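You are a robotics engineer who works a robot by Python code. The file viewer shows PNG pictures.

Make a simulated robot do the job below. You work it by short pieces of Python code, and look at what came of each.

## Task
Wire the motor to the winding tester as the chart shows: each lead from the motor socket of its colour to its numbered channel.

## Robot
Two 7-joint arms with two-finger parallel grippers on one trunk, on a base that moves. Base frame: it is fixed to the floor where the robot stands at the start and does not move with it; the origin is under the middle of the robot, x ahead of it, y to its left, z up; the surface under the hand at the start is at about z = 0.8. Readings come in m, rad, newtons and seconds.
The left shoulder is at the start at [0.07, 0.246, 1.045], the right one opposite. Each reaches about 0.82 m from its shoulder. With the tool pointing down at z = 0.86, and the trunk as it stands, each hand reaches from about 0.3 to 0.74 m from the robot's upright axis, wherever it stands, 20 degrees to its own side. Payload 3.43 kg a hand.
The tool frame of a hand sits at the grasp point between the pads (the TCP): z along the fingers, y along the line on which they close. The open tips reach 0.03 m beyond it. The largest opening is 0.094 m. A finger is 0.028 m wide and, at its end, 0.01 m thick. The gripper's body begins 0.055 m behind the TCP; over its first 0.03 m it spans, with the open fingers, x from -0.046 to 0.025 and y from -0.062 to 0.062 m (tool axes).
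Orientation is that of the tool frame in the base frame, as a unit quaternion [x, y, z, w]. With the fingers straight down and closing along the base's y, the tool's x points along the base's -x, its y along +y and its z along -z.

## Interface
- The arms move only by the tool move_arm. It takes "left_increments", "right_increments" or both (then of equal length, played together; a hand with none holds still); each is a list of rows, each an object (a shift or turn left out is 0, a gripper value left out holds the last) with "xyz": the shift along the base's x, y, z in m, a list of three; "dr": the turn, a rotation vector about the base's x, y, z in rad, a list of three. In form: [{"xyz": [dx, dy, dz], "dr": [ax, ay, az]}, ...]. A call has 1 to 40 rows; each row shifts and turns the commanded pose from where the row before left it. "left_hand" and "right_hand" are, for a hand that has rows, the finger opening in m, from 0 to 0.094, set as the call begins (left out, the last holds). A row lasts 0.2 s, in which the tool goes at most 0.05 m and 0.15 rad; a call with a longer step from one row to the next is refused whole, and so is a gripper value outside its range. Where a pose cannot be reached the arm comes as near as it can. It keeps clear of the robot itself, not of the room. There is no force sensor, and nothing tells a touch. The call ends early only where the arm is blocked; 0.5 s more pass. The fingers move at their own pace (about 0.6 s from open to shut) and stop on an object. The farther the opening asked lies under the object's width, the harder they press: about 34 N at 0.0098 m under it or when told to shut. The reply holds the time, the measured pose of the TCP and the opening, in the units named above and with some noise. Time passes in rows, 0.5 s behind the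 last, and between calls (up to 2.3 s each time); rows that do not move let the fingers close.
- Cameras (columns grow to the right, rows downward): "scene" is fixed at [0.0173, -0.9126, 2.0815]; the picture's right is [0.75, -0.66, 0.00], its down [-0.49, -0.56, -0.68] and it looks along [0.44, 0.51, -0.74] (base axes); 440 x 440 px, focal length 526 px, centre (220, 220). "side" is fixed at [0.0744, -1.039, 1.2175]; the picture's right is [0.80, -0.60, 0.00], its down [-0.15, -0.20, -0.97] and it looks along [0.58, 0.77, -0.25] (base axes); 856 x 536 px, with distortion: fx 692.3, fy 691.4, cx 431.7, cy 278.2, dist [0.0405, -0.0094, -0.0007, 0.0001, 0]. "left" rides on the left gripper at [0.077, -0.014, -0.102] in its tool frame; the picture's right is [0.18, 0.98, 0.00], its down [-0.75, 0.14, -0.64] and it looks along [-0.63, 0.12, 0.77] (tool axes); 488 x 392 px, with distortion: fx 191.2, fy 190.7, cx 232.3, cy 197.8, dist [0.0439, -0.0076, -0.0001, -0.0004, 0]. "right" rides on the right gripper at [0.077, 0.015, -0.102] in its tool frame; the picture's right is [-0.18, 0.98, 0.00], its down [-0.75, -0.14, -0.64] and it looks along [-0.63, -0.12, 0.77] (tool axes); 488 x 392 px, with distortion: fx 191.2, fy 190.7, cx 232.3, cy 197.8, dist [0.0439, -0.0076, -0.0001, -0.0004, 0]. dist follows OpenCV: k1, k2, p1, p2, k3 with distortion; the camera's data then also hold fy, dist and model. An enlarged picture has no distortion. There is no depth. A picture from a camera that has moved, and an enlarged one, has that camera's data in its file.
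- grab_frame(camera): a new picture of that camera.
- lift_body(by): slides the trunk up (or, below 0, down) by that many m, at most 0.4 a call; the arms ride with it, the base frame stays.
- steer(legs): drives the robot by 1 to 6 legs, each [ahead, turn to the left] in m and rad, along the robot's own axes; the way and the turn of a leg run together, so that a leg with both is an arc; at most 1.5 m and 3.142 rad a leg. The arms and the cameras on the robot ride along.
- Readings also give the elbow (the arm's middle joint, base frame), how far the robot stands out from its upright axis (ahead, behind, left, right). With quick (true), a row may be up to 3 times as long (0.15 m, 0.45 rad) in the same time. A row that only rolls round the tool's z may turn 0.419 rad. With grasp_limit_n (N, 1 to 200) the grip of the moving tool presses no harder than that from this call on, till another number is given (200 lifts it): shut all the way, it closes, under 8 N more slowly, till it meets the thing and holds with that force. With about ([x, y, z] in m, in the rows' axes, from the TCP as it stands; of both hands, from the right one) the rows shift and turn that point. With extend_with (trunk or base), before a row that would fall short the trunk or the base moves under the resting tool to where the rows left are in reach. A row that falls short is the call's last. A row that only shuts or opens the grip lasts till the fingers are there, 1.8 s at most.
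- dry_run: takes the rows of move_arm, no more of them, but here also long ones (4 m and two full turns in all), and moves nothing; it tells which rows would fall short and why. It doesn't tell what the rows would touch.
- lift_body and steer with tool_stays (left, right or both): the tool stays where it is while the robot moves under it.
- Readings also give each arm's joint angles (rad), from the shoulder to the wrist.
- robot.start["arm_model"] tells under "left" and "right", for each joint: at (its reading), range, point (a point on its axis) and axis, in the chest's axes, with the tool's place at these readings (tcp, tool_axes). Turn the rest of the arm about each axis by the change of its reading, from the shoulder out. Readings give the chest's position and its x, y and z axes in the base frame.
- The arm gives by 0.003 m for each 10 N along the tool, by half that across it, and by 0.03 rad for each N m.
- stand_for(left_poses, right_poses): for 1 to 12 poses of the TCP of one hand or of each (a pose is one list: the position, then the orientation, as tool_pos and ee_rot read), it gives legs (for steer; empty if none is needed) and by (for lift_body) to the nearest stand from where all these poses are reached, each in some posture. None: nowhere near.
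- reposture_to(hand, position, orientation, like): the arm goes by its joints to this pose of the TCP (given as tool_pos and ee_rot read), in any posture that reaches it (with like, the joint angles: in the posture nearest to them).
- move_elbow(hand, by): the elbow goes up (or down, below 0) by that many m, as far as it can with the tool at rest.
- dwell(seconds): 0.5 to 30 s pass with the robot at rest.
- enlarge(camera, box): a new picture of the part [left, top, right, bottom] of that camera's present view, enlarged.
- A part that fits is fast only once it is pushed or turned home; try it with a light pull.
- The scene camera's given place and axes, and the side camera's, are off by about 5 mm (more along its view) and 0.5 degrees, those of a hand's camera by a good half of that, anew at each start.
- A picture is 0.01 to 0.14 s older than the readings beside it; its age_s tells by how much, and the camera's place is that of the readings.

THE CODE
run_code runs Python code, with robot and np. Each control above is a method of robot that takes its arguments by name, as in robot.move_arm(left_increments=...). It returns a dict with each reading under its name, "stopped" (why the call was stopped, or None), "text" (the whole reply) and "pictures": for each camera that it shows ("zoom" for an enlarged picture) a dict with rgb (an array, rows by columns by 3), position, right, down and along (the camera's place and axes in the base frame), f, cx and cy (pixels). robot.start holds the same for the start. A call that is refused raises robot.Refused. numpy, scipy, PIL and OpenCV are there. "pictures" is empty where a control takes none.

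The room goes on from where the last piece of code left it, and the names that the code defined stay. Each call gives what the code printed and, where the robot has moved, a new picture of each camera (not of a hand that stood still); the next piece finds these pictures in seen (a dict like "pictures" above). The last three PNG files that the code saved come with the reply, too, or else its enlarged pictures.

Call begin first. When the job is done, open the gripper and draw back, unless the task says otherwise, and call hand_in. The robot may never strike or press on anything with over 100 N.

Request:
begin()

```text
The code runs in /workdir/runs/start0.
time_s: 0.0
left_tool_pos: [0.4835, 0.2011, 1.2225]
left_ee_rot: [-0.001, 1.0, 0.0, 0.0]
left_grip_width: 0.0937
left_joint angles: [2.843, 0.236, 0.496, 1.164, 0.463, -2.262, 1.164]
left_elbow: [0.1762, 0.3004, 1.3087]
right_tool_pos: [0.3849, -0.1756, 1.1537]
right_ee_rot: [-0.001, 1.0, 0.0, 0.001]
right_grip_width: 0.094
right_joint angles: [2.96, 0.604, 0.787, 1.78, 0.134, -2.046, 1.447]
right_elbow: [0.1381, -0.3948, 1.2856]
trunk travel left (down, up): [-0.625, 0.215]
robot x, y, heading: [-0.0006, 0.001, 0.003]
stands out: [0.54, 0.272, 0.373, 0.473]
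chest position: [-0.0007, 0.0003, 1.0447]
chest axes: [[1.0, 0.0, -0.0001], [0.0, 1.0, 0.0], [0.0001, 0.0, 1.0]]
at 0 s; pictures: scene, right, left, side
```

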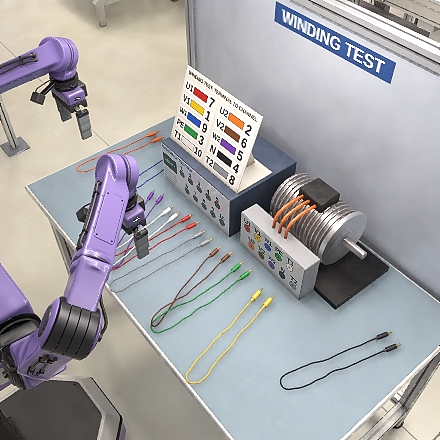

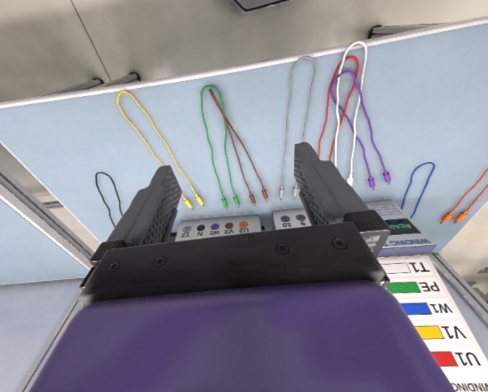

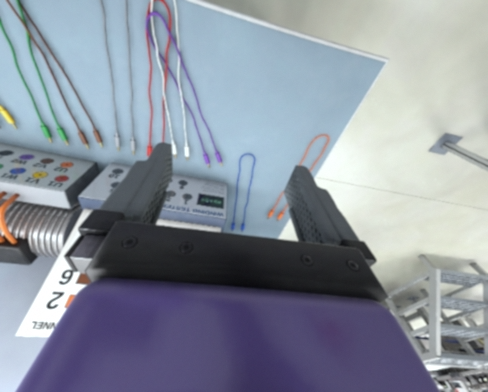

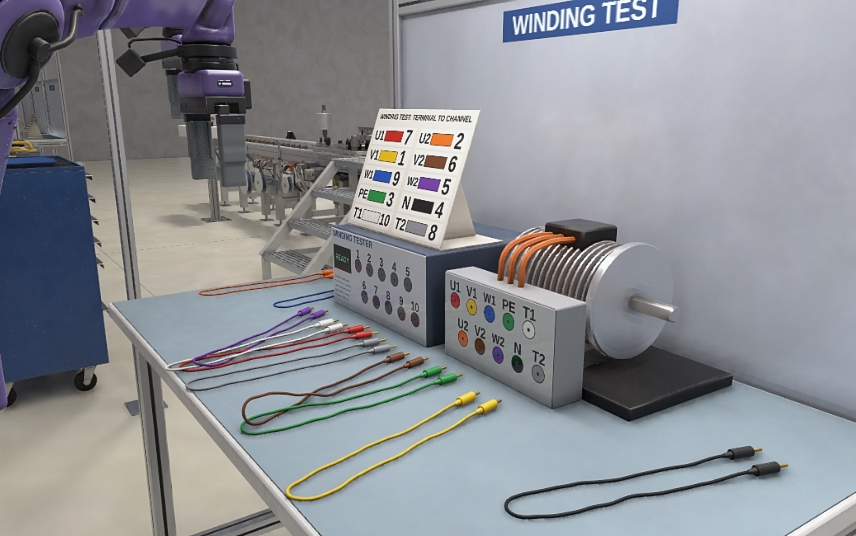

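```python
from PIL import Image
import json
print(robot.start.keys())
print(robot.start['text'])
print(robot.start['arm_model'])
for k,v in robot.start['pictures'].items(): print(k,{a:b for a,b in v.items() if a!='rgb'})
r=robot.enlarge(camera='side',box=[335,95,495,255]); Image.fromarray(r['pictures']['zoom']['rgb']).save('a.png')
print(r['text']); print({a:b for a,b in r['pictures']['zoom'].items() if a!='rgb'}, r['pictures']['zoom']['rgb'].shape)
r=robot.enlarge(camera='side',box=[320,215,460,355]); Image.fromarray(r['pictures']['zoom']['rgb']).save('b.png')
r=robot.enlarge(camera='side',box=[430,255,590,415]); Image.fromarray(r['pictures']['zoom']['rgb']).save('c.png')
```

```text
dict_keys(['stopped', 'text', 'time_s', 'left_tool_pos', 'left_ee_rot', 'left_grip_width', 'left_joint angles', 'left_elbow', 'right_tool_pos', 'right_ee_rot', 'right_grip_width', 'right_joint angles', 'right_elbow', 'trunk travel left (down, up)', 'robot x, y, heading', 'stands out', 'chest position', 'chest axes', 'pictures', 'arm_model'])
time_s: 0.0
left_tool_pos: [0.4835, 0.2011, 1.2225]
left_ee_rot: [-0.001, 1.0, 0.0, 0.0]
left_grip_width: 0.0937
left_joint angles: [2.843, 0.236, 0.496, 1.164, 0.463, -2.262, 1.164]
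left_elbow: [0.1762, 0.3004, 1.3087]
right_tool_pos: [0.3849, -0.1756, 1.1537]
right_ee_rot: [-0.001, 1.0, 0.0, 0.001]
right_grip_width: 0.094
right_joint angles: [2.96, 0.604, 0.787, 1.78, 0.134, -2.046, 1.447]
right_elbow: [0.1381, -0.3948, 1.2856]
trunk travel left (down, up): [-0.625, 0.215]
robot x, y, heading: [-0.0006, 0.001, 0.003]
stands out: [0.54, 0.272, 0.373, 0.473]
chest position: [-0.0007, 0.0003, 1.0447]
chest axes: [[1.0, 0.0, -0.0001], [0.0, 1.0, 0.0], [0.0001, 0.0, 1.0]]
{'left': {'at': [2.84366, 0.23579, 0.49585, 1.16413, 0.46286, -2.26142, 1.16448], 'range': [[-1.15192, 2.96706], [-0.40143, 2.56563], [-2.56563, 2.56563], [0.03491, 2.51327], [-2.86234, 2.86234], [-2.86234, 2.86234], [-3.00197, 3.00197]], 'point': [[0.0699, 0.1771, 0.0001], [0.0699, 0.2463, 0.0001], [0.0947, 0.2666, 0.0808], [0.1784, 0.3002, 0.2647], [0.2739, 0.2764, 0.3162], [0.482, 0.2008, 0.3681], [0.4821, 0.2008, 0.3131]], 'axis': [[0.0, -1.0, 0.0], [-0.956, 0.0, 0.2935], [-0.2854, -0.2336, -0.9295], [0.3946, 0.8552, -0.3361], [-0.9151, 0.3325, -0.2282], [-0.7957, -0.3426, 0.4996], [-0.0008, 0.0, 1.0]], 'slides': [False, False, False, False, False, False, False], 'tcp': [0.4822, 0.2008, 0.1781], 'tool_axes': [[-1.0, -0.0004, -0.0008], [-0.0004, 1.0, -0.0001], [0.0008, 0.0, -1.0]]}, 'right': {'at': [2.96008, 0.60406, 0.78645, 1.77989, 0.13404, -2.0457, 1.44758], 'range': [[-1.15192, 2.96706], [-0.40143, 2.56563], [-2.56563, 2.56563], [0.03491, 2.51327], [-2.86234, 2.86234], [-2.86234, 2.86234], [-3.00197, 3.00197]], 'point': [[0.0699, -0.177, 0.0001], [0.0699, -0.2463, 0.0001], [0.0828, -0.2956, 0.0704], [0.1356, -0.3934, 0.2424], [0.2217, -0.3327, 0.2776], [0.3854, -0.1763, 0.299], [0.3855, -0.1762, 0.244]], 'axis': [[0.0, -1.0, 0.0], [0.9836, 0.0, -0.1804], [0.1485, -0.568, 0.8096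], [-0.6238, 0.5814, 0.5223], [0.7198, 0.6878, 0.0941], [0.8601, -0.1046, -0.4993], [0.0012, 0.0009, -1.0]], 'slides': [False, False, False, False, False, False, False], 'tcp': [0.3856, -0.1761, 0.109], 'tool_axes': [[-1.0, -0.0017, -0.0012], [-0.0017, 1.0, 0.0009], [0.0012, 0.0009, -1.0]]}}
scene {'position': array([ 0.0173, -0.9126,  2.0815]), 'right': array([ 0.7534, -0.6576,  0.    ]), 'down': array([-0.4852, -0.5558, -0.6751]), 'along': array([ 0.4439,  0.5086, -0.7378]), 'f': 526.3, 'cx': 220.0, 'cy': 220.0, 'age_s': 0.099}
right {'position': array([ 0.3074, -0.1616,  1.2563]), 'right': array([0.183 , 0.9831, 0.0013]), 'down': array([ 0.7532, -0.1411,  0.6425]), 'along': array([ 0.6317, -0.1166, -0.7663]), 'f': 191.2, 'cx': 232.3, 'cy': 197.8, 'fy': 190.7, 'dist': array([ 0.0439, -0.0076, -0.0001, -0.0004,  0.    ]), 'model': 'radial', 'age_s': 0.044}
left {'position': array([0.4038, 0.1864, 1.3249]), 'right': array([-1.841e-01,  9.829e-01, -9.000e-04]), 'down': array([0.7523, 0.1414, 0.6434]), 'along': array([ 0.6326,  0.1177, -0.7655]), 'f': 191.2, 'cx': 232.3, 'cy': 197.8, 'fy': 190.7, 'dist': array([ 0.0439, -0.0076, -0.0001, -0.0004,  0.    ]), 'model': 'radial', 'age_s': 0.03}
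side {'position': array([ 0.0744, -1.039 ,  1.2175]), 'right': array([ 0.7993, -0.601 ,  0.    ]), 'down': array([-0.1509, -0.2007, -0.968 ]), 'along': array([ 0.5817,  0.7737, -0.2511]), 'f': 692.3, 'cx': 431.7, 'cy': 278.2, 'fy': 691.4, 'dist': array([ 0.0405, -0.0094, -0.0007,  0.0001,  0.    ]), 'model': 'radial', 'age_s': 0.118}
3.36 times; it has an f, cx and cy of its own
{'position': array([ 0.0744, -1.039 ,  1.2175]), 'right': array([ 0.7993, -0.601 ,  0.    ]), 'down': array([-0.1509, -0.2007, -0.968 ]), 'along': array([ 0.5817,  0.7737, -0.2511]), 'f': 2327.6, 'cx': 484.0, 'cy': 614.6, 'age_s': 0.118} (537, 856, 3)
at 0 s; pictures: a.png, b.png, c.png
```

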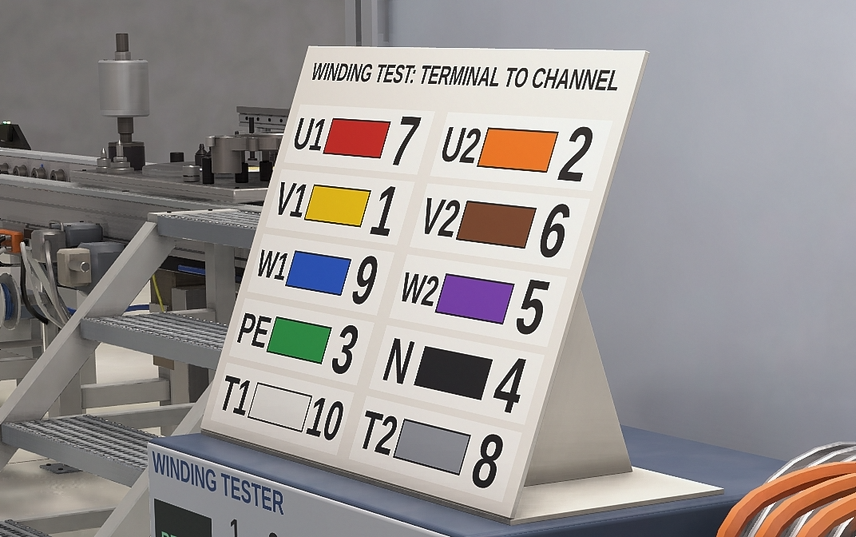

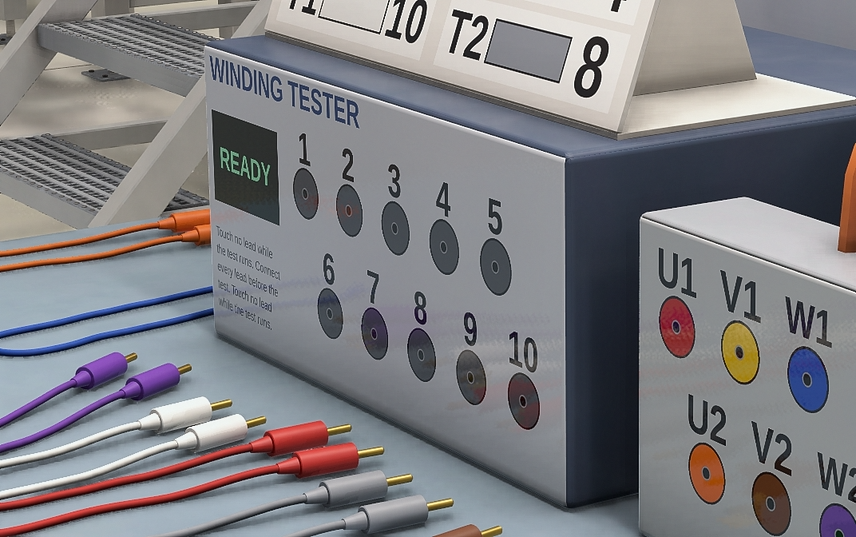

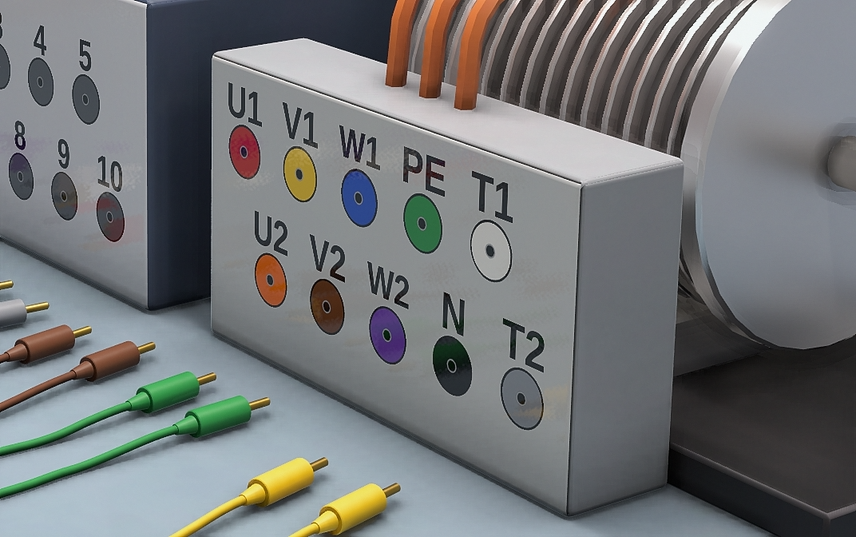

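```python
r=robot.enlarge(camera='side',box=[325,265,365,305]); Image.fromarray(r['pictures']['zoom']['rgb']).save('a.png')
r=robot.enlarge(camera='side',box=[150,260,450,450]); Image.fromarray(r['pictures']['zoom']['rgb']).save('b.png')
r=robot.enlarge(camera='right',box=[80,20,488,250]); Image.fromarray(r['pictures']['zoom']['rgb']).save('c.png')
print({a:b for a,b in r['pictures']['zoom'].items() if a!='rgb'}, r['pictures']['zoom']['rgb'].shape)
```

```text
{'position': array([ 0.3074, -0.1616,  1.2563]), 'right': array([0.183 , 0.9831, 0.0013]), 'down': array([ 0.7532, -0.1411,  0.6425]), 'along': array([ 0.6317, -0.1166, -0.7663]), 'f': 238.2, 'cx': 184.7, 'cy': 244.4, 'age_s': 0.044} (392, 488, 3)
at 0 s; pictures: a.png, b.png, c.png
```

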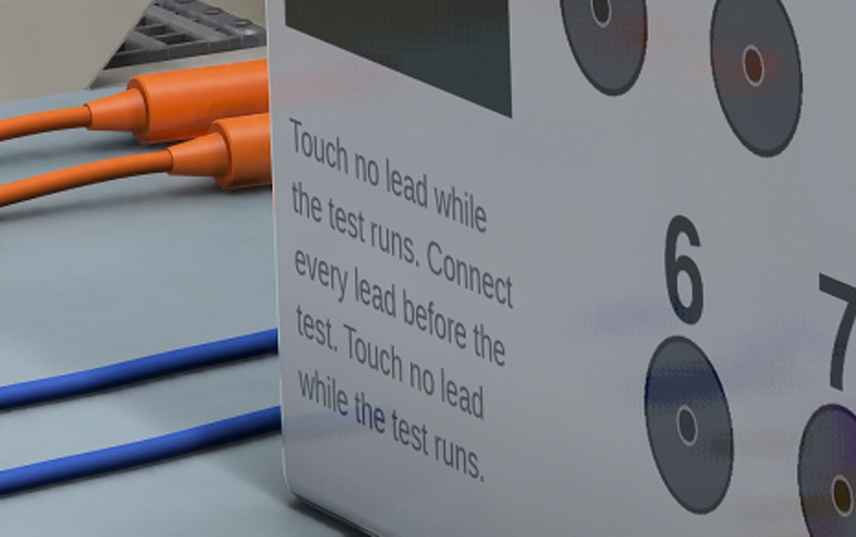

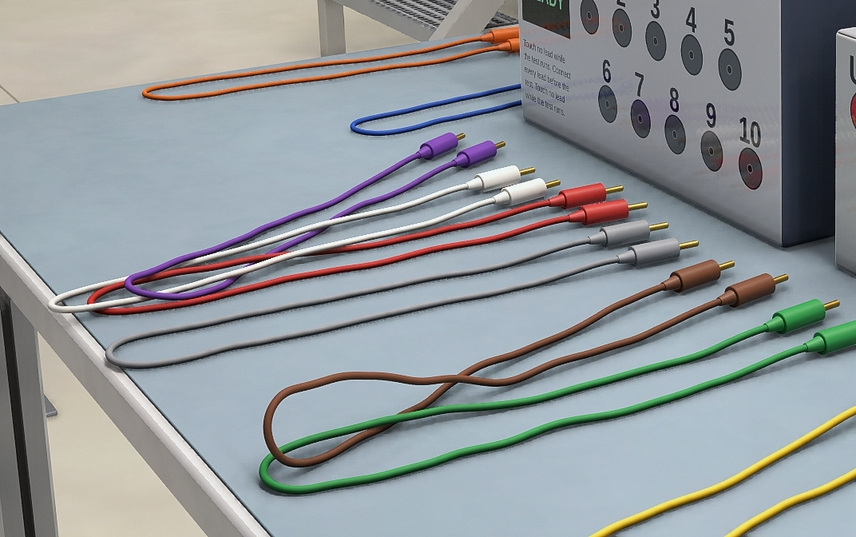

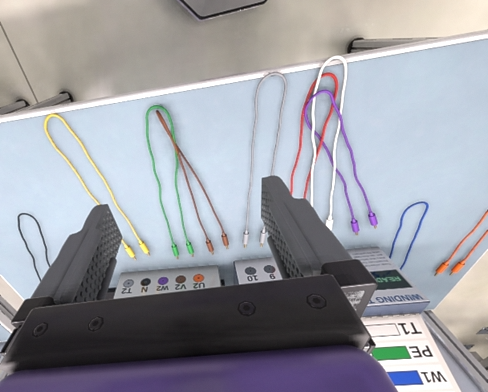

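```python
import cv2
from scipy.spatial.transform import Rotation as Rot
from scipy.optimize import least_squares
np.set_printoptions(precision=4,suppress=True,linewidth=150)
def ray(p,u,v):
    fy=p.get('fy',p['f'])
    if p.get('dist') is not None:
        K=np.array([[p['f'],0,p['cx']],[0,fy,p['cy']],[0,0,1.]])
        x,y=cv2.undistortPoints(np.array([[[u,v]]],float),K,np.array(p['dist']))[0,0]
    else: x,y=(u-p['cx'])/p['f'],(v-p['cy'])/fy
    d=p['right']*x+p['down']*y+p['along']
    return np.array(p['position']),d/np.linalg.norm(d)
def proj(p,X):
    X=np.atleast_2d(X)-p['position']
    z=X@p['along']; x=X@p['right']/z; y=X@p['down']/z
    if p.get('dist') is not None:
        k=p['dist']; r2=x*x+y*y; s=1+k[0]*r2+k[1]*r2*r2
        x,y=x*s+2*k[2]*x*y+k[3]*(r2+2*x*x), y*s+k[2]*(r2+2*y*y)+2*k[3]*x*y
    return np.stack([p['f']*x+p['cx'],p.get('fy',p['f'])*y+p['cy']],1)
def tri(rays):
    A=np.zeros((3,3));b=np.zeros(3)
    for o,d in rays:
        M=np.eye(3)-np.outer(d,d);A+=M;b+=M@o
    X=np.linalg.solve(A,b)
    return X,[np.linalg.norm(np.cross(X-o,d)) for o,d in rays]
def onz(p,u,v,z):
    o,d=ray(p,u,v); return o+d*(z-o[2])/d[2]
def zoom(cam,box,fn=None):
    p=robot.enlarge(camera=cam,box=[int(b) for b in box])['pictures']['zoom']
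    if fn: Image.fromarray(p['rgb']).save(fn)
    return p
def sv(p,fn,s=1):
    im=p['rgb'] if isinstance(p,dict) else p
    if s!=1: im=cv2.resize(im,None,fx=s,fy=s,interpolation=cv2.INTER_CUBIC)
    Image.fromarray(im).save(fn)
sc1=zoom('scene',[150,130,330,310]); sv(sc1,'a.png',2)
sd1=zoom('side',[320,215,600,415],'b.png')
sc2=zoom('scene',[60,110,420,440]); sv(sc2,'c.png',2)
print(sc1['rgb'].shape)
```

```text
(440, 440, 3)
at 0 s; pictures: a.png, b.png, c.png
```

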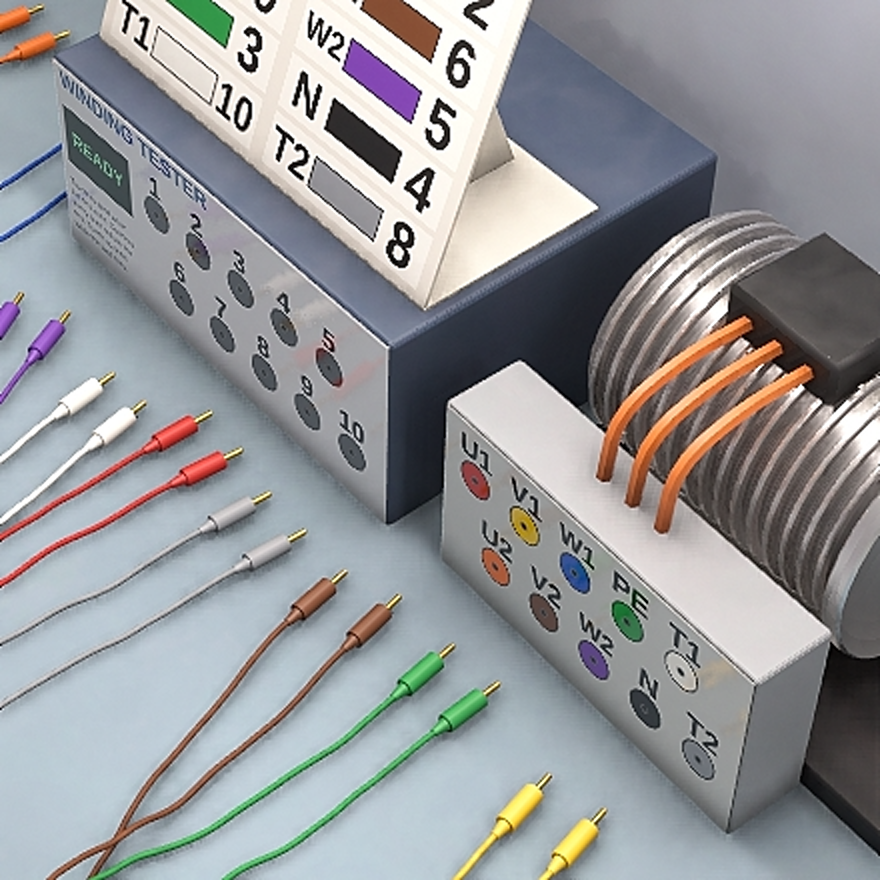

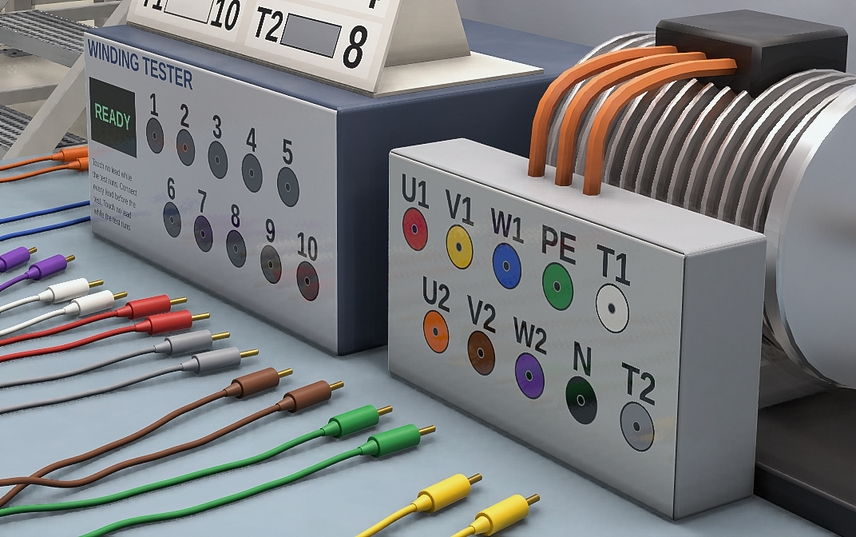

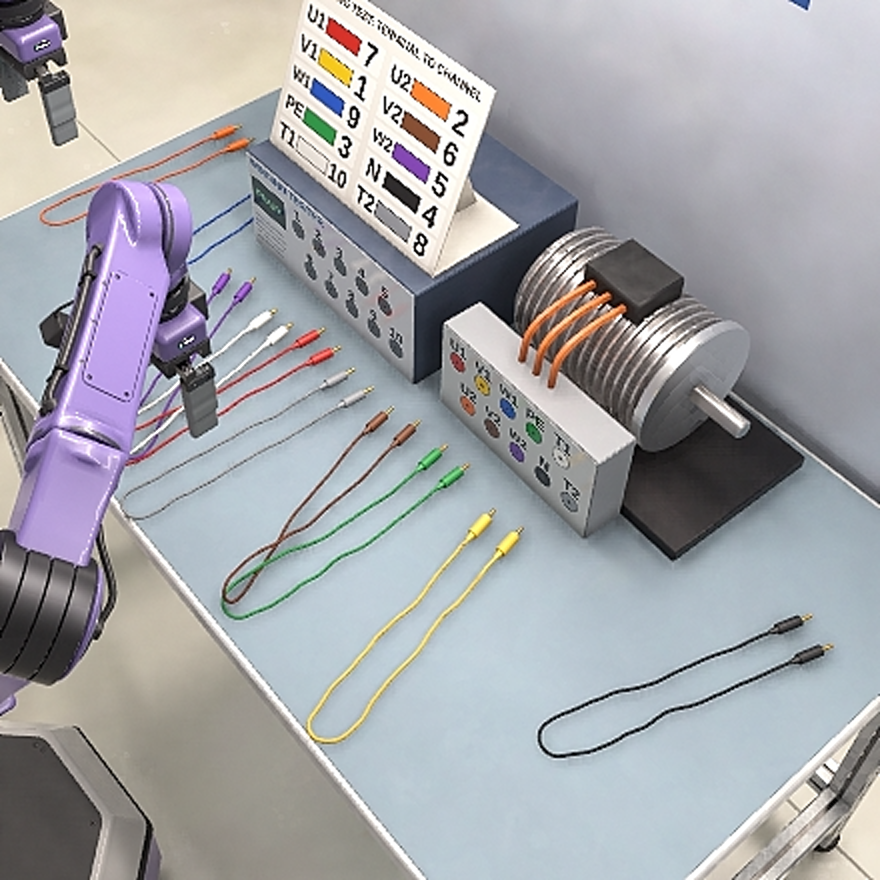

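```python
pts={
'1':((155,213),(154,134)),'2':((198,250),(185,147)),'3':((240,288),(217,160)),'4':((284,327),(252,173)),'5':((329,367),(288,187)),
'6':((181,296),(172,219)),'7':((222,334),(203,233)),'8':((264,372),(236,248)),'9':((307,411),(271,264)),'10':((352,452),(308,281)),
'U1':((475,480),(414,229)),'V1':((524,525),(459,247)),'W1':((575,572),(507,266)),'PE':((627,621),(558,286)),'T1':((681,671),(612,308)),
'U2':((495,566),(436,331)),'V2':((544,611),(481,353)),'W2':((594,659),(529,375)),'N':((646,708),(581,400)),'T2':((698,759),(637,426)),
'tb':((388,523),(339,355)),'tt':((388,342),(337,110)),'ttl':((54,58),(84,33)),'mb':((728,832),(673,519)),'mt':((756,678),(686,254)),'mtl':((447,402),(390,151)),'mtb':((830,632),(766,236)),
'ytip1':((548,775),(481,475)),'ytip2':((604,810),(539,497)),'ybase1':((505,826),(420,503)),'ybase2':((560,862),(480,526)),
'gtip1':((453,645),(391,408)),'gtip2':((498,685),(435,428)),'btip1':((344,571),(291,371)),'btip2':((399,596),(343,384)),'chart':((426,307),(375,96))}
P0={}
for k,(a,b) in pts.items():
    X,e=tri([ray(sc1,a[0]/2,a[1]/2),ray(sd1,*b)]);P0[k]=X;print(k,X,np.round(e[0],4))
```

```text
1 [0.7786 0.1516 0.8887] 0.0018
2 [0.7774 0.1044 0.888 ] 0.0012
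3 [0.7754 0.0576 0.8879] 0.0011
4 [0.7735 0.0099 0.8885] 0.0013
5 [ 0.7715 -0.0372  0.8888] 0.0011
6 [0.7785 0.128  0.8268] 0.0016
7 [0.7757 0.0797 0.8277] 0.0015
8 [0.774  0.0328 0.8279] 0.0014
9 [ 0.7724 -0.0138  0.8279] 0.0014
10 [ 0.7703 -0.0615  0.8282] 0.0012
U1 [ 0.7746 -0.1709  0.8899] 0.0006
V1 [ 0.7721 -0.2173  0.8899] 0.0007
W1 [ 0.7691 -0.2644  0.8903] 0.0007
PE [ 0.7654 -0.3117  0.8912] 0.0007
T1 [ 0.7622 -0.3582  0.8915] 0.0004
U2 [ 0.7732 -0.1947  0.8295] 0.001
V2 [ 0.7711 -0.2407  0.829 ] 0.0006
W2 [ 0.767  -0.2884  0.8304] 0.0004
N [ 0.7641 -0.3351  0.8304] 0.0001
T2 [ 0.7604 -0.3821  0.8311] 0.0005
tb [ 0.772  -0.0952  0.7846] 0.0007
tt [ 0.773  -0.0914  0.952 ] 0.0011
ttl [0.7853 0.2678 0.949 ] 0.0015
mb [ 0.7605 -0.4119  0.7877] 0.0001
mt [ 0.7631 -0.4091  0.9345] 0.0003
mtl [ 0.7783 -0.1403  0.9335] 0.0013
mtb [ 0.8178 -0.4151  0.9358] 0.0004
ytip1 [ 0.7069 -0.3146  0.7927] 0.0015
ytip2 [ 0.7145 -0.3545  0.792 ] 0.0011
ybase1 [ 0.66   -0.3226  0.7921] 0.001
ybase2 [ 0.6678 -0.3623  0.7913] 0.0005
gtip1 [ 0.732  -0.2021  0.7905] 0.001
gtip2 [ 0.7315 -0.2445  0.7915] 0.0014
btip1 [ 0.7211 -0.1102  0.7892] 0.0015
btip2 [ 0.734  -0.1494  0.7894] 0.0015
chart [ 0.8082 -0.0868  0.956 ] 0.0007
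at 0 s; pictures: none, as the robot has not moved
```

```python
S=robot.start['pictures']
for n,(u,v) in dict(cornerL=(25,187),edge1=(110,291),edge2=(232,438),far=(440,302),blk1=(387,334),blk2=(397,346),or1=(157,133),or2=(160,139),orloop=(77,171),blkloop=(281,383),yloop=(189,380)).items(): print(n,onz(S['scene'],u,v,0.787))
for n,(u,v) in dict(bl1=(233,228),bl2=(243,228),blloop=(247,154),or1=(269,217),or2=(279,218),pu1=(208,165),pu2=(221,164),wh1=(175,157),wh2=(188,160),corner=(387,59)).items(): print(n,onz(S['left'],u,v,0.79))
for z in (0.1,0.2,0.3,0.4): print(z,onz(S['right'],245,11,z),onz(S['right'],290,0,z),onz(S['scene'],122,420,z),onz(S['scene'],92,378,z))
def Rt(tilt,yaw=0,roll=0):
    # fingers down, leaning forward by tilt (deg), then yawed
    R0=Rot.from_quat([0,1,0,0])
    return Rot.from_euler('z',yaw,degrees=True)*Rot.from_euler('x',roll,degrees=True)*Rot.from_euler('y',-tilt,degrees=True)*R0
print(Rt(25).as_matrix())
q=list(Rt(25).as_quat())
for L,R in [([[0.75,0.15,0.85]+q,[0.75,-0.06,0.85]+q,[0.8,0.5,0.815]+q],[[0.75,-0.38,0.85]+q,[0.75,-0.06,0.85]+q,[0.75,-0.7,0.815]+q])]:
    print(robot.stand_for(left_poses=L,right_poses=R)['text'])
r=zoom('scene',[0,300,200,440]);sv(r,'a.png',2)
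```

```text
cornerL [0.3806 0.5524 0.787 ]
edge1 [ 0.3624 -0.0207  0.787 ]
edge2 [ 0.3482 -0.5775  0.787 ]
far [ 1.0665 -0.6867  0.787 ]
blk1 [ 0.8635 -0.6497  0.787 ]
blk2 [ 0.8537 -0.6904  0.787 ]
or1 [0.9143 0.4914 0.787 ]
or2 [0.9009 0.4538 0.787 ]
orloop [0.5627 0.5048 0.787 ]
blkloop [ 0.5381 -0.5568  0.787 ]
yloop [ 0.3632 -0.3932  0.787 ]
bl1 [1.009  0.3022 0.79  ]
bl2 [1.0012 0.3436 0.79  ]
blloop [0.6652 0.2806 0.79  ]
or1 [0.9173 0.4308 0.79  ]
or2 [0.9153 0.4716 0.79  ]
pu1 [0.7256 0.1673 0.79  ]
pu2 [0.7143 0.2075 0.79  ]
wh1 [0.7166 0.0648 0.79  ]
wh2 [0.7195 0.1043 0.79  ]
corner [0.3871 0.5313 0.79  ]
0.1 [ 0.2483 -0.0938  0.1   ] [0.2522 0.0934 0.1   ] [ 0.2549 -0.076   0.1   ] [0.2596 0.1444 0.1   ]
0.2 [ 0.2534 -0.0997  0.2   ] [0.257  0.0713 0.2   ] [ 0.2429 -0.1182  0.2   ] [0.2474 0.0911 0.2   ]
0.3 [ 0.2585 -0.1055  0.3   ] [0.2617 0.0493 0.3   ] [ 0.2309 -0.1604  0.3   ] [0.2352 0.0377 0.3   ]
0.4 [ 0.2637 -0.1114  0.4   ] [0.2665 0.0272 0.4   ] [ 0.2189 -0.2026  0.4   ] [ 0.2229 -0.0156  0.4   ]
[[-0.9063  0.      0.4226]
 [ 0.      1.      0.    ]
 [-0.4226  0.     -0.9063]]
legs: [[0.0, -0.244], [0.3092, 0.0], [0.0, 0.244]]
by: 0.0
at 0 s; pictures: scene, side, a.png
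```

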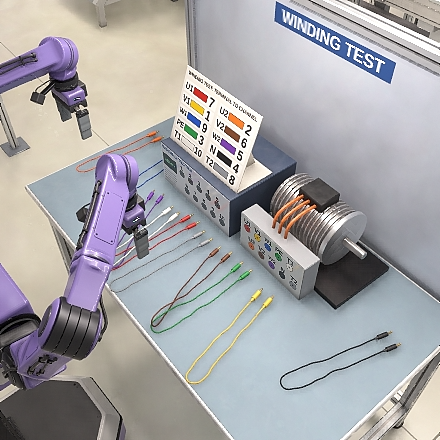

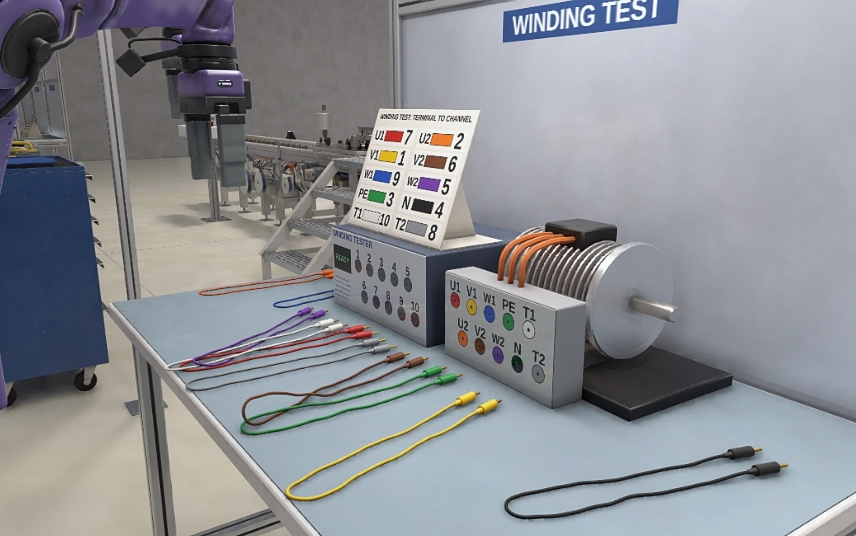

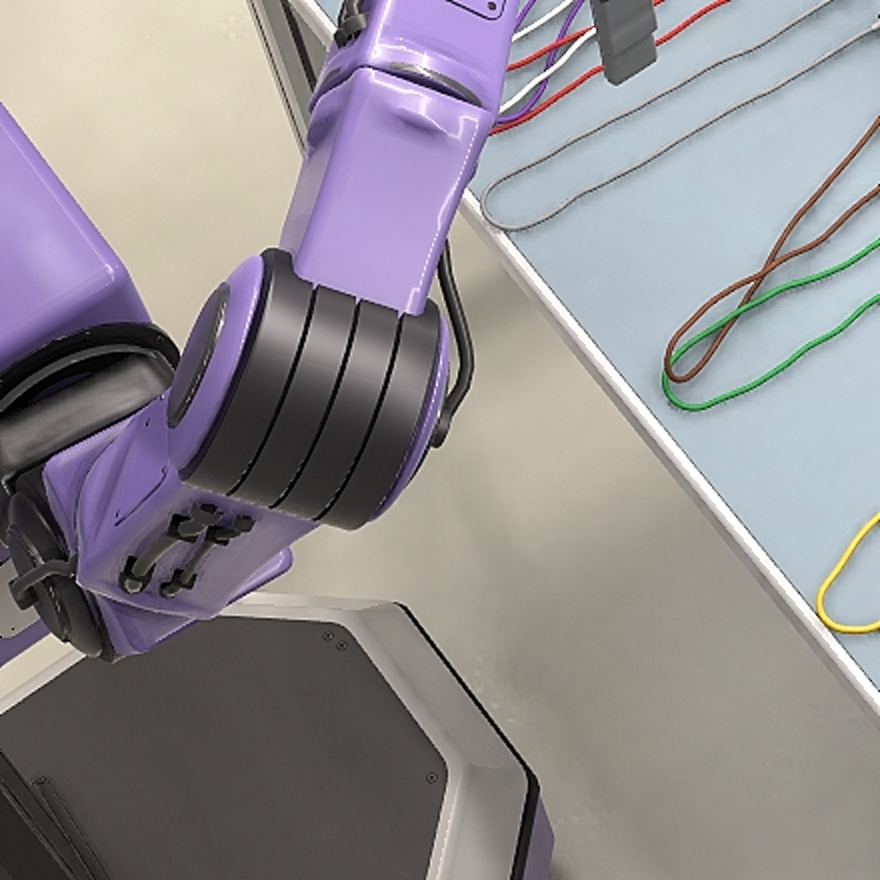

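```python
ST=dict(robot.start)
def upd(r):
    for k,v in r.items():
        if k not in('pictures','text'): ST[k]=v
    if r.get('stopped'): print('STOPPED',r['stopped'])
    return r
def pose(h): return np.array(ST[h+'_tool_pos'],float),Rot.from_quat(ST[h+'_ee_rot'])
CMD={h:pose(h) for h in('left','right')}
def rows_to(p0,R0,p1,R1,step=0.04,astep=0.12):
    d=np.array(p1)-p0; w=(R1*R0.inv()).as_rotvec()
    n=int(max(1,np.ceil(np.linalg.norm(d)/step-1e-9),np.ceil(np.linalg.norm(w)/astep-1e-9)))
    return [dict(xyz=[float(x) for x in d/n],dr=[float(x) for x in w/n]) for _ in range(n)]
def path_rows(h,wps,step=0.04,astep=0.12,start=None):
    p,R=start or CMD[h]; rows=[]
    for p1,R1 in wps:
        R1=R if R1 is None else R1; p1=p if p1 is None else np.array(p1,float)
        rows+=rows_to(p,R,p1,R1,step,astep); p,R=p1,R1
    return rows,p,R
def dry(h,wps,start=None):
    rows,p,R=path_rows(h,wps,0.1,0.3,start)
    return robot.dry_run(**{h+'_increments':rows})
def go(h,wps,hand=None,step=0.04,astep=0.12,verbose=True,**kw):
    rows,p,R=path_rows(h,wps,step,astep)
    for i in range(0,len(rows),40):
        a={h+'_increments':rows[i:i+40]}
        if hand is not None: a[h+'_hand']=float(hand)
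        r=upd(robot.move_arm(**a,**kw))
        if r.get('stopped'): break
    pm,Rm=pose(h)
    e=pm-p; ea=np.degrees((Rm*R.inv()).as_rotvec())
    if r.get('stopped'):
        CMD[h]=(pm,Rm); print(r['text'])
    else: CMD[h]=(p,R)
    if verbose: print(h,'at',pm,'err mm',np.round(e*1000,1),'deg',np.round(ea,2),'w',ST[h+'_grip_width'])
    return r
print(dry('right',[([0.30,-0.30,0.95],Rt(0))])['text'])
r=go('right',[([0.33,-0.25,1.1],Rt(0)),([0.30,-0.30,0.95],Rt(0))])
print(r['text'],r['pictures'].keys())
```

```text
every row is in reach
right at [ 0.3017 -0.2992  0.9505] err mm [1.7 0.8 0.5] deg [ 0.   -0.11  0.11] w 0.094
time_s: 2.2
left_tool_pos: [0.4837, 0.2012, 1.2223]
left_ee_rot: [-0.001, 1.0, 0.0, 0.0]
left_grip_width: 0.0937
left_joint angles: [2.843, 0.237, 0.496, 1.169, 0.457, -2.255, 1.161]
left_elbow: [0.1779, 0.3007, 1.3103]
right_tool_pos: [0.3017, -0.2992, 0.9505]
right_ee_rot: [-0.001, 1.0, 0.0, 0.001]
right_grip_width: 0.094
right_joint angles: [2.616, 1.648, 0.923, 2.506, -0.408, -2.356, 1.801]
right_elbow: [0.0857, -0.5361, 1.0368]
right joints allow a turn about the tool's z of: [1.222, -4.887]
trunk travel left (down, up): [-0.625, 0.215]
robot x, y, heading: [-0.0006, 0.001, 0.003]
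stands out: [0.54, 0.272, 0.374, 0.606]
chest position: [-0.0002, 0.0005, 1.0464]
chest axes: [[1.0, 0.0, -0.0001], [0.0, 1.0, -0.0001], [0.0001, 0.0001, 1.0]] dict_keys([])
at 2 s; pictures: scene, right, side
```

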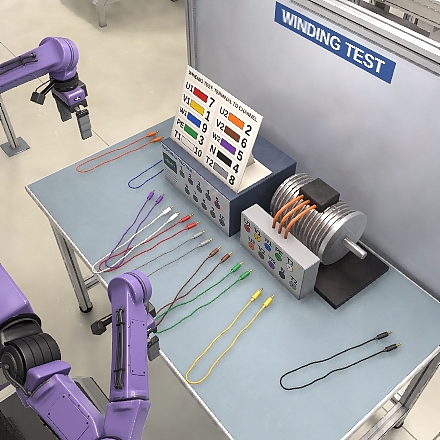

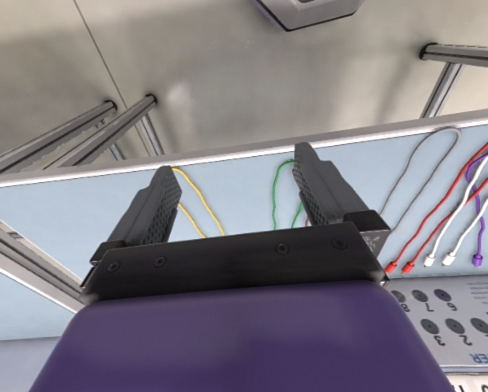

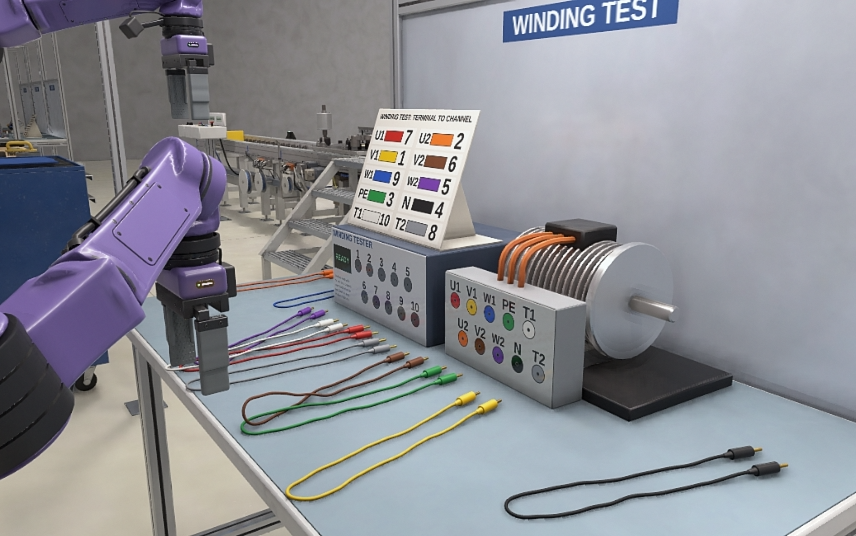

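```python
print(dry('right',[([0.40,-0.40,1.1],Rt(0,45)),([0.42,-0.42,1.1],Rt(15,125))])['text'])
r=go('right',[([0.33,-0.33,1.05],Rt(0)),([0.40,-0.40,1.1],Rt(0,45)),([0.42,-0.42,1.1],Rt(15,125))])
```

```text
every row is in reach
right at [ 0.42   -0.4206  1.0992] err mm [ 0.  -0.6 -0.8] deg [ 0.01 -0.26  0.34] w 0.094
at 7 s; pictures: scene, right, side
```

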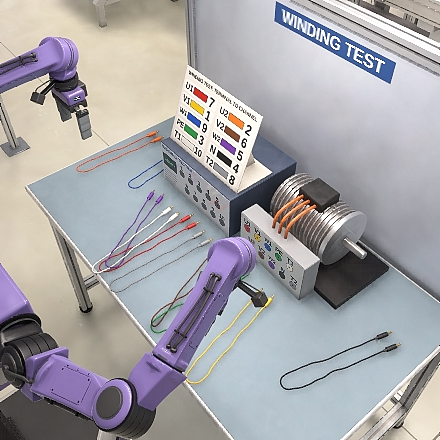

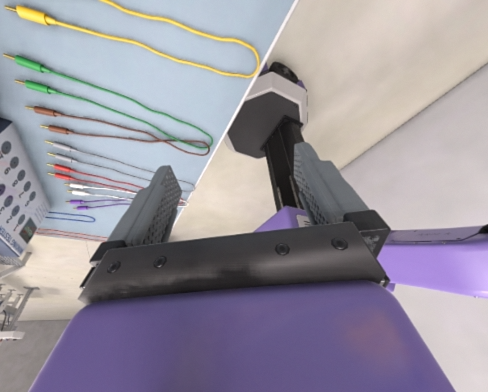

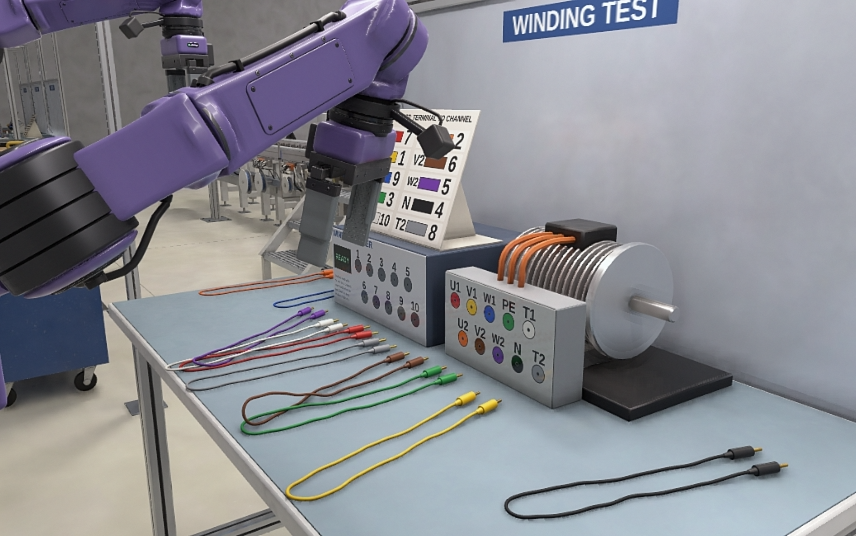

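```python
pa=seen['right']
print(dry('right',[([0.36,-0.36,1.0],Rt(50,125))])['text'])
r=go('right',[([0.36,-0.36,1.0],Rt(50,125))])
```

```text
every row is in reach
right at [ 0.3599 -0.361   0.998 ] err mm [-0.1 -1.  -2. ] deg [-0.06 -0.01  0.24] w 0.094
at 9 s; pictures: scene, right, side
```

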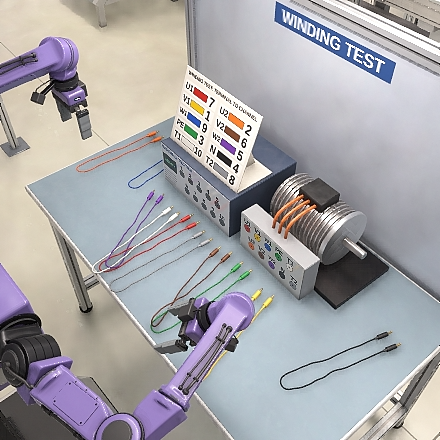

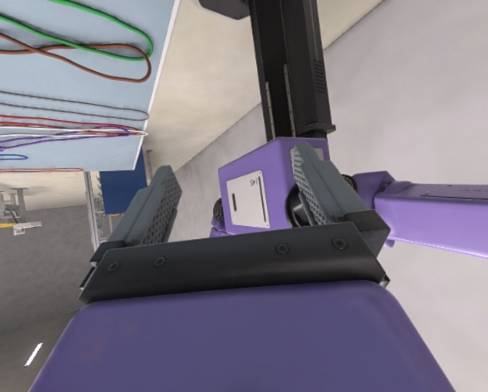

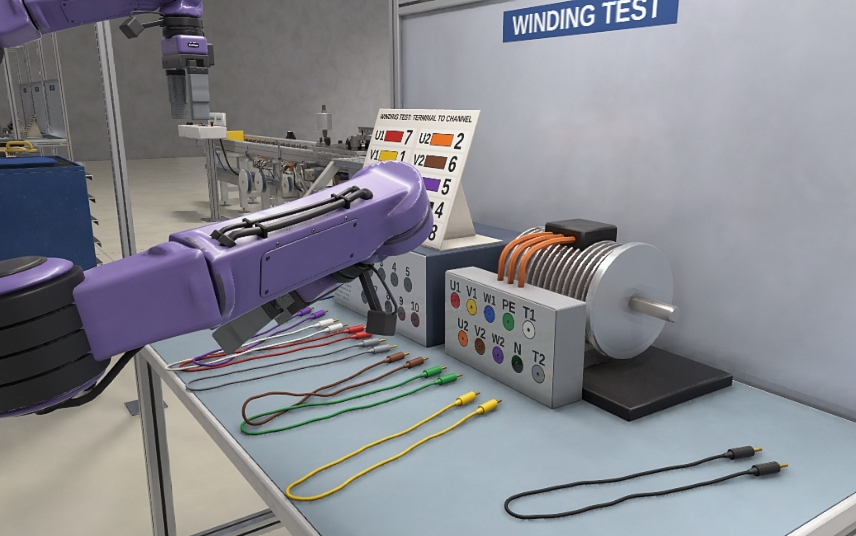

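```python
pb=seen['right']
print(tri([ray(pa,285,207),ray(pb,279,138)]))
for uv in [(268,138),(297,135),(262,70),(250,15)]:
    o,d=ray(pb,*uv); print([o+d*(y-o[1])/d[1] for y in(-0.06,0.06)])
r=go('right',[([0.42,-0.40,1.1],Rt(15,100)),([0.45,-0.30,1.12],Rt(15,0))])
q=list(Rt(25).as_quat())
print(robot.stand_for(left_poses=[[0.97,0.33,0.815]+q,[0.88,0.47,0.815]+q])['text'])
print(robot.stand_for(right_poses=[[0.83,-0.67,0.815]+q])['text'])
print(robot.stand_for(right_poses=[[0.75,-0.38,0.85]+q,[0.75,0.0,0.85]+q],left_poses=[[0.75,0.15,0.85]+q,[0.75,-0.06,0.85]+q])['text'])
```

```text
(array([ 0.1193, -0.1614,  0.8874]), [np.float64(0.00261014767204061), np.float64(0.0026101476720406325)])
[array([ 0.0573, -0.06  ,  0.8488]), array([-0.0482,  0.06  ,  0.8031])]
[array([-0.0586, -0.06  ,  0.8367]), array([-0.1978,  0.06  ,  0.7875])]
[array([ 0.0449, -0.06  ,  0.6565]), array([-0.0642,  0.06  ,  0.555 ])]
[array([ 0.0611, -0.06  ,  0.5109]), array([-0.0433,  0.06  ,  0.3673])]
right at [ 0.4521 -0.3001  1.1188] err mm [ 2.1 -0.1 -1.2] deg [ 0.01  0.3  -0.11] w 0.094
legs: [[0.375, 0.0]]
by: 0.0
legs: [[0.0, -0.785], [0.3182, 0.0], [0.0, 0.785]]
by: 0.0
legs: [[0.225, 0.0]]
by: 0.0
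at 14 s; pictures: scene, right, side
```

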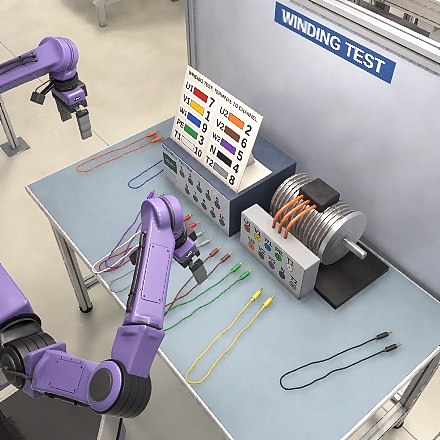

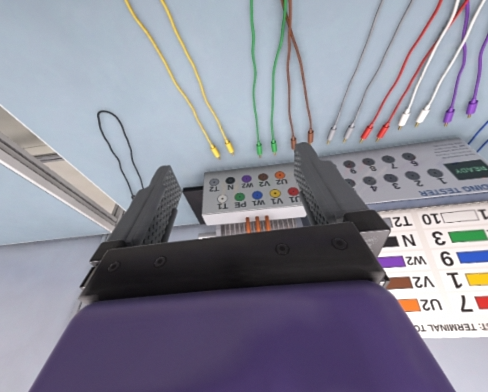

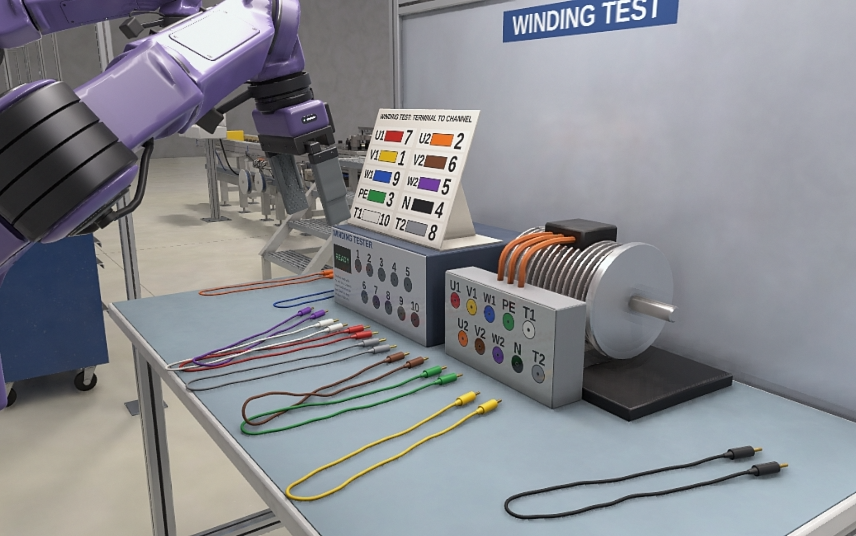

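```python
go('right',[([0.42,-0.28,1.12],Rt(20,0))])
go('left',[([0.42,0.22,1.14],Rt(20,0))])
r=upd(robot.steer(legs=[[0.22,0.0]]));print(r['text'])
CMD={h:pose(h) for h in('left','right')}
```

```text
right at [ 0.4213 -0.2822  1.1178] err mm [ 1.3 -2.2 -2.2] deg [0.   0.19 0.  ] w 0.094
left at [0.4186 0.2179 1.1393] err mm [-1.4 -2.1 -0.7] deg [ 0.15 -0.28 -0.21] w 0.0937
time_s: 18.3
left_tool_pos: [0.6363, 0.219, 1.1399]
left_ee_rot: [0.001, 0.985, 0.001, 0.175]
left_grip_width: 0.0937
left_joint angles: [2.969, 0.867, 0.845, 1.979, -0.386, -1.812, 1.41]
left_elbow: [0.3449, 0.4528, 1.2423]
right_tool_pos: [0.6403, -0.2801, 1.1187]
right_ee_rot: [-0.001, 0.985, 0.001, 0.173]
right_grip_width: 0.094
right_joint angles: [2.707, 1.168, 1.107, 2.025, -0.482, -2.086, 1.52]
right_elbow: [0.3634, -0.5023, 1.1646]
trunk travel left (down, up): [-0.626, 0.214]
robot x, y, heading: [0.2177, -0.0009, -0.0]
stands out: [0.444, 0.272, 0.531, 0.576]
chest position: [0.219, 0.0006, 1.0458]
chest axes: [[1.0, 0.0022, 0.0006], [-0.0022, 1.0, 0.0], [-0.0006, 0.0, 1.0]]
at 18 s; pictures: scene, right, left, side
```

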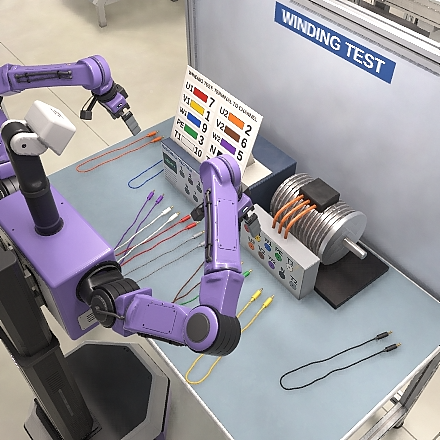

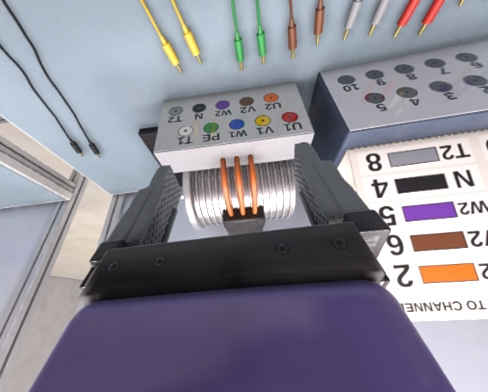

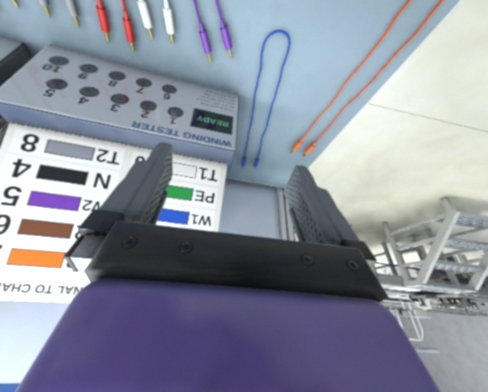

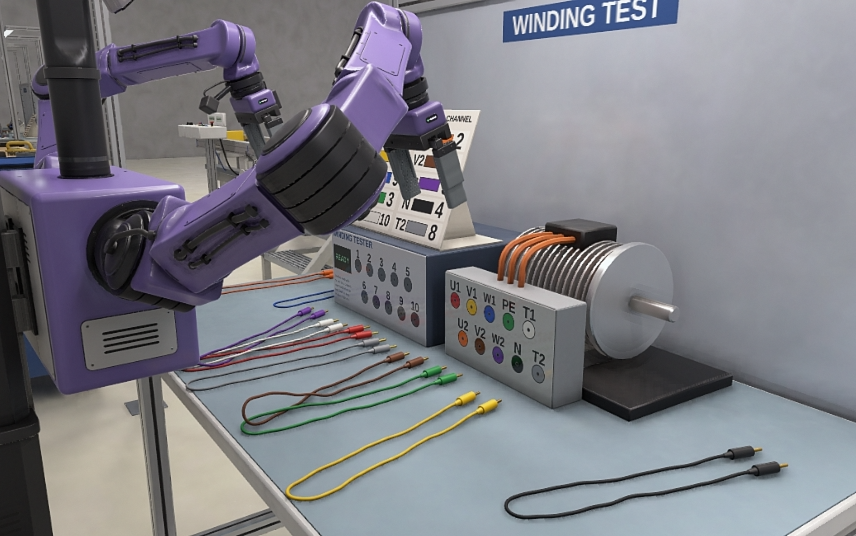

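```python
print(dry('right',[([0.69,-0.29,0.92],Rt(20,0))])['text'])
r=go('right',[([0.69,-0.29,0.92],Rt(20,0))],hand=0.094)
for i in range(5):
    r=robot.grab_frame(camera='right');p=r['pictures']['right'];print(r.get('right_tool_pos'),p['position'],p['along'],p['right'])
for i in range(4):
    r=upd(robot.dwell(seconds=0.5));print(r['right_tool_pos'],r['right_ee_rot'],r['robot x, y, heading'],r['chest position'],r['right_joint angles'])
    p=robot.grab_frame(camera='right')['pictures']['right'];print('   ',p['position'],p['along'],p['right'])
z=zoom('right',[130,60,374,256]);sv(z,'a.png',2)
```

```text
every row is in reach
right at [ 0.6928 -0.2875  0.9194] err mm [ 2.8  2.5 -0.6] deg [-0.02  0.19  0.11] w 0.094
None [ 0.5837 -0.2744  0.9904] [ 0.8531 -0.117  -0.5084] [0.172  0.9831 0.0624]
None [ 0.5837 -0.2744  0.9904] [ 0.8531 -0.117  -0.5084] [0.172  0.9831 0.0624]
None [ 0.5837 -0.2744  0.9904] [ 0.8531 -0.117  -0.5084] [0.172  0.9831 0.0624]
None [ 0.5837 -0.2744  0.9904] [ 0.8531 -0.117  -0.5084] [0.172  0.9831 0.0624]
None [ 0.5837 -0.2744  0.9904] [ 0.8531 -0.117  -0.5084] [0.172  0.9831 0.0624]
[0.6929, -0.2875, 0.9196] [-0.001, 0.985, 0.001, 0.172] [0.2177, -0.0009, -0.0] [0.22, -0.0001, 1.0449] [2.313, 1.281, 0.946, 2.176, -1.161, -1.557, 1.326]
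    [ 0.5838 -0.2745  0.9906] [ 0.8536 -0.1167 -0.5076] [0.172  0.9831 0.063 ]
[0.6931, -0.2877, 0.9192] [-0.001, 0.985, 0.0, 0.172] [0.2177, -0.0009, -0.0] [0.22, -0.0001, 1.0449] [2.313, 1.281, 0.946, 2.175, -1.161, -1.557, 1.325]
    [ 0.5841 -0.2746  0.9902] [ 0.8534 -0.1169 -0.5078] [0.1721 0.9831 0.0629]
[0.6931, -0.2876, 0.9192] [-0.001, 0.985, 0.0, 0.172] [0.2177, -0.0009, -0.0] [0.22, -0.0001, 1.0449] [2.313, 1.281, 0.946, 2.175, -1.161, -1.557, 1.325]
    [ 0.5841 -0.2746  0.9902] [ 0.8534 -0.1168 -0.5079] [0.172  0.9831 0.0628]
[0.6932, -0.2877, 0.9192] [-0.001, 0.985, 0.0, 0.172] [0.2177, -0.0009, -0.0] [0.22, -0.0002, 1.0449] [2.313, 1.281, 0.946, 2.175, -1.161, -1.557, 1.325]
    [ 0.5841 -0.2746  0.9902] [ 0.8535 -0.1168 -0.5078] [0.1721 0.9831 0.0628]
at 22 s; pictures: scene, right, side, a.png
```

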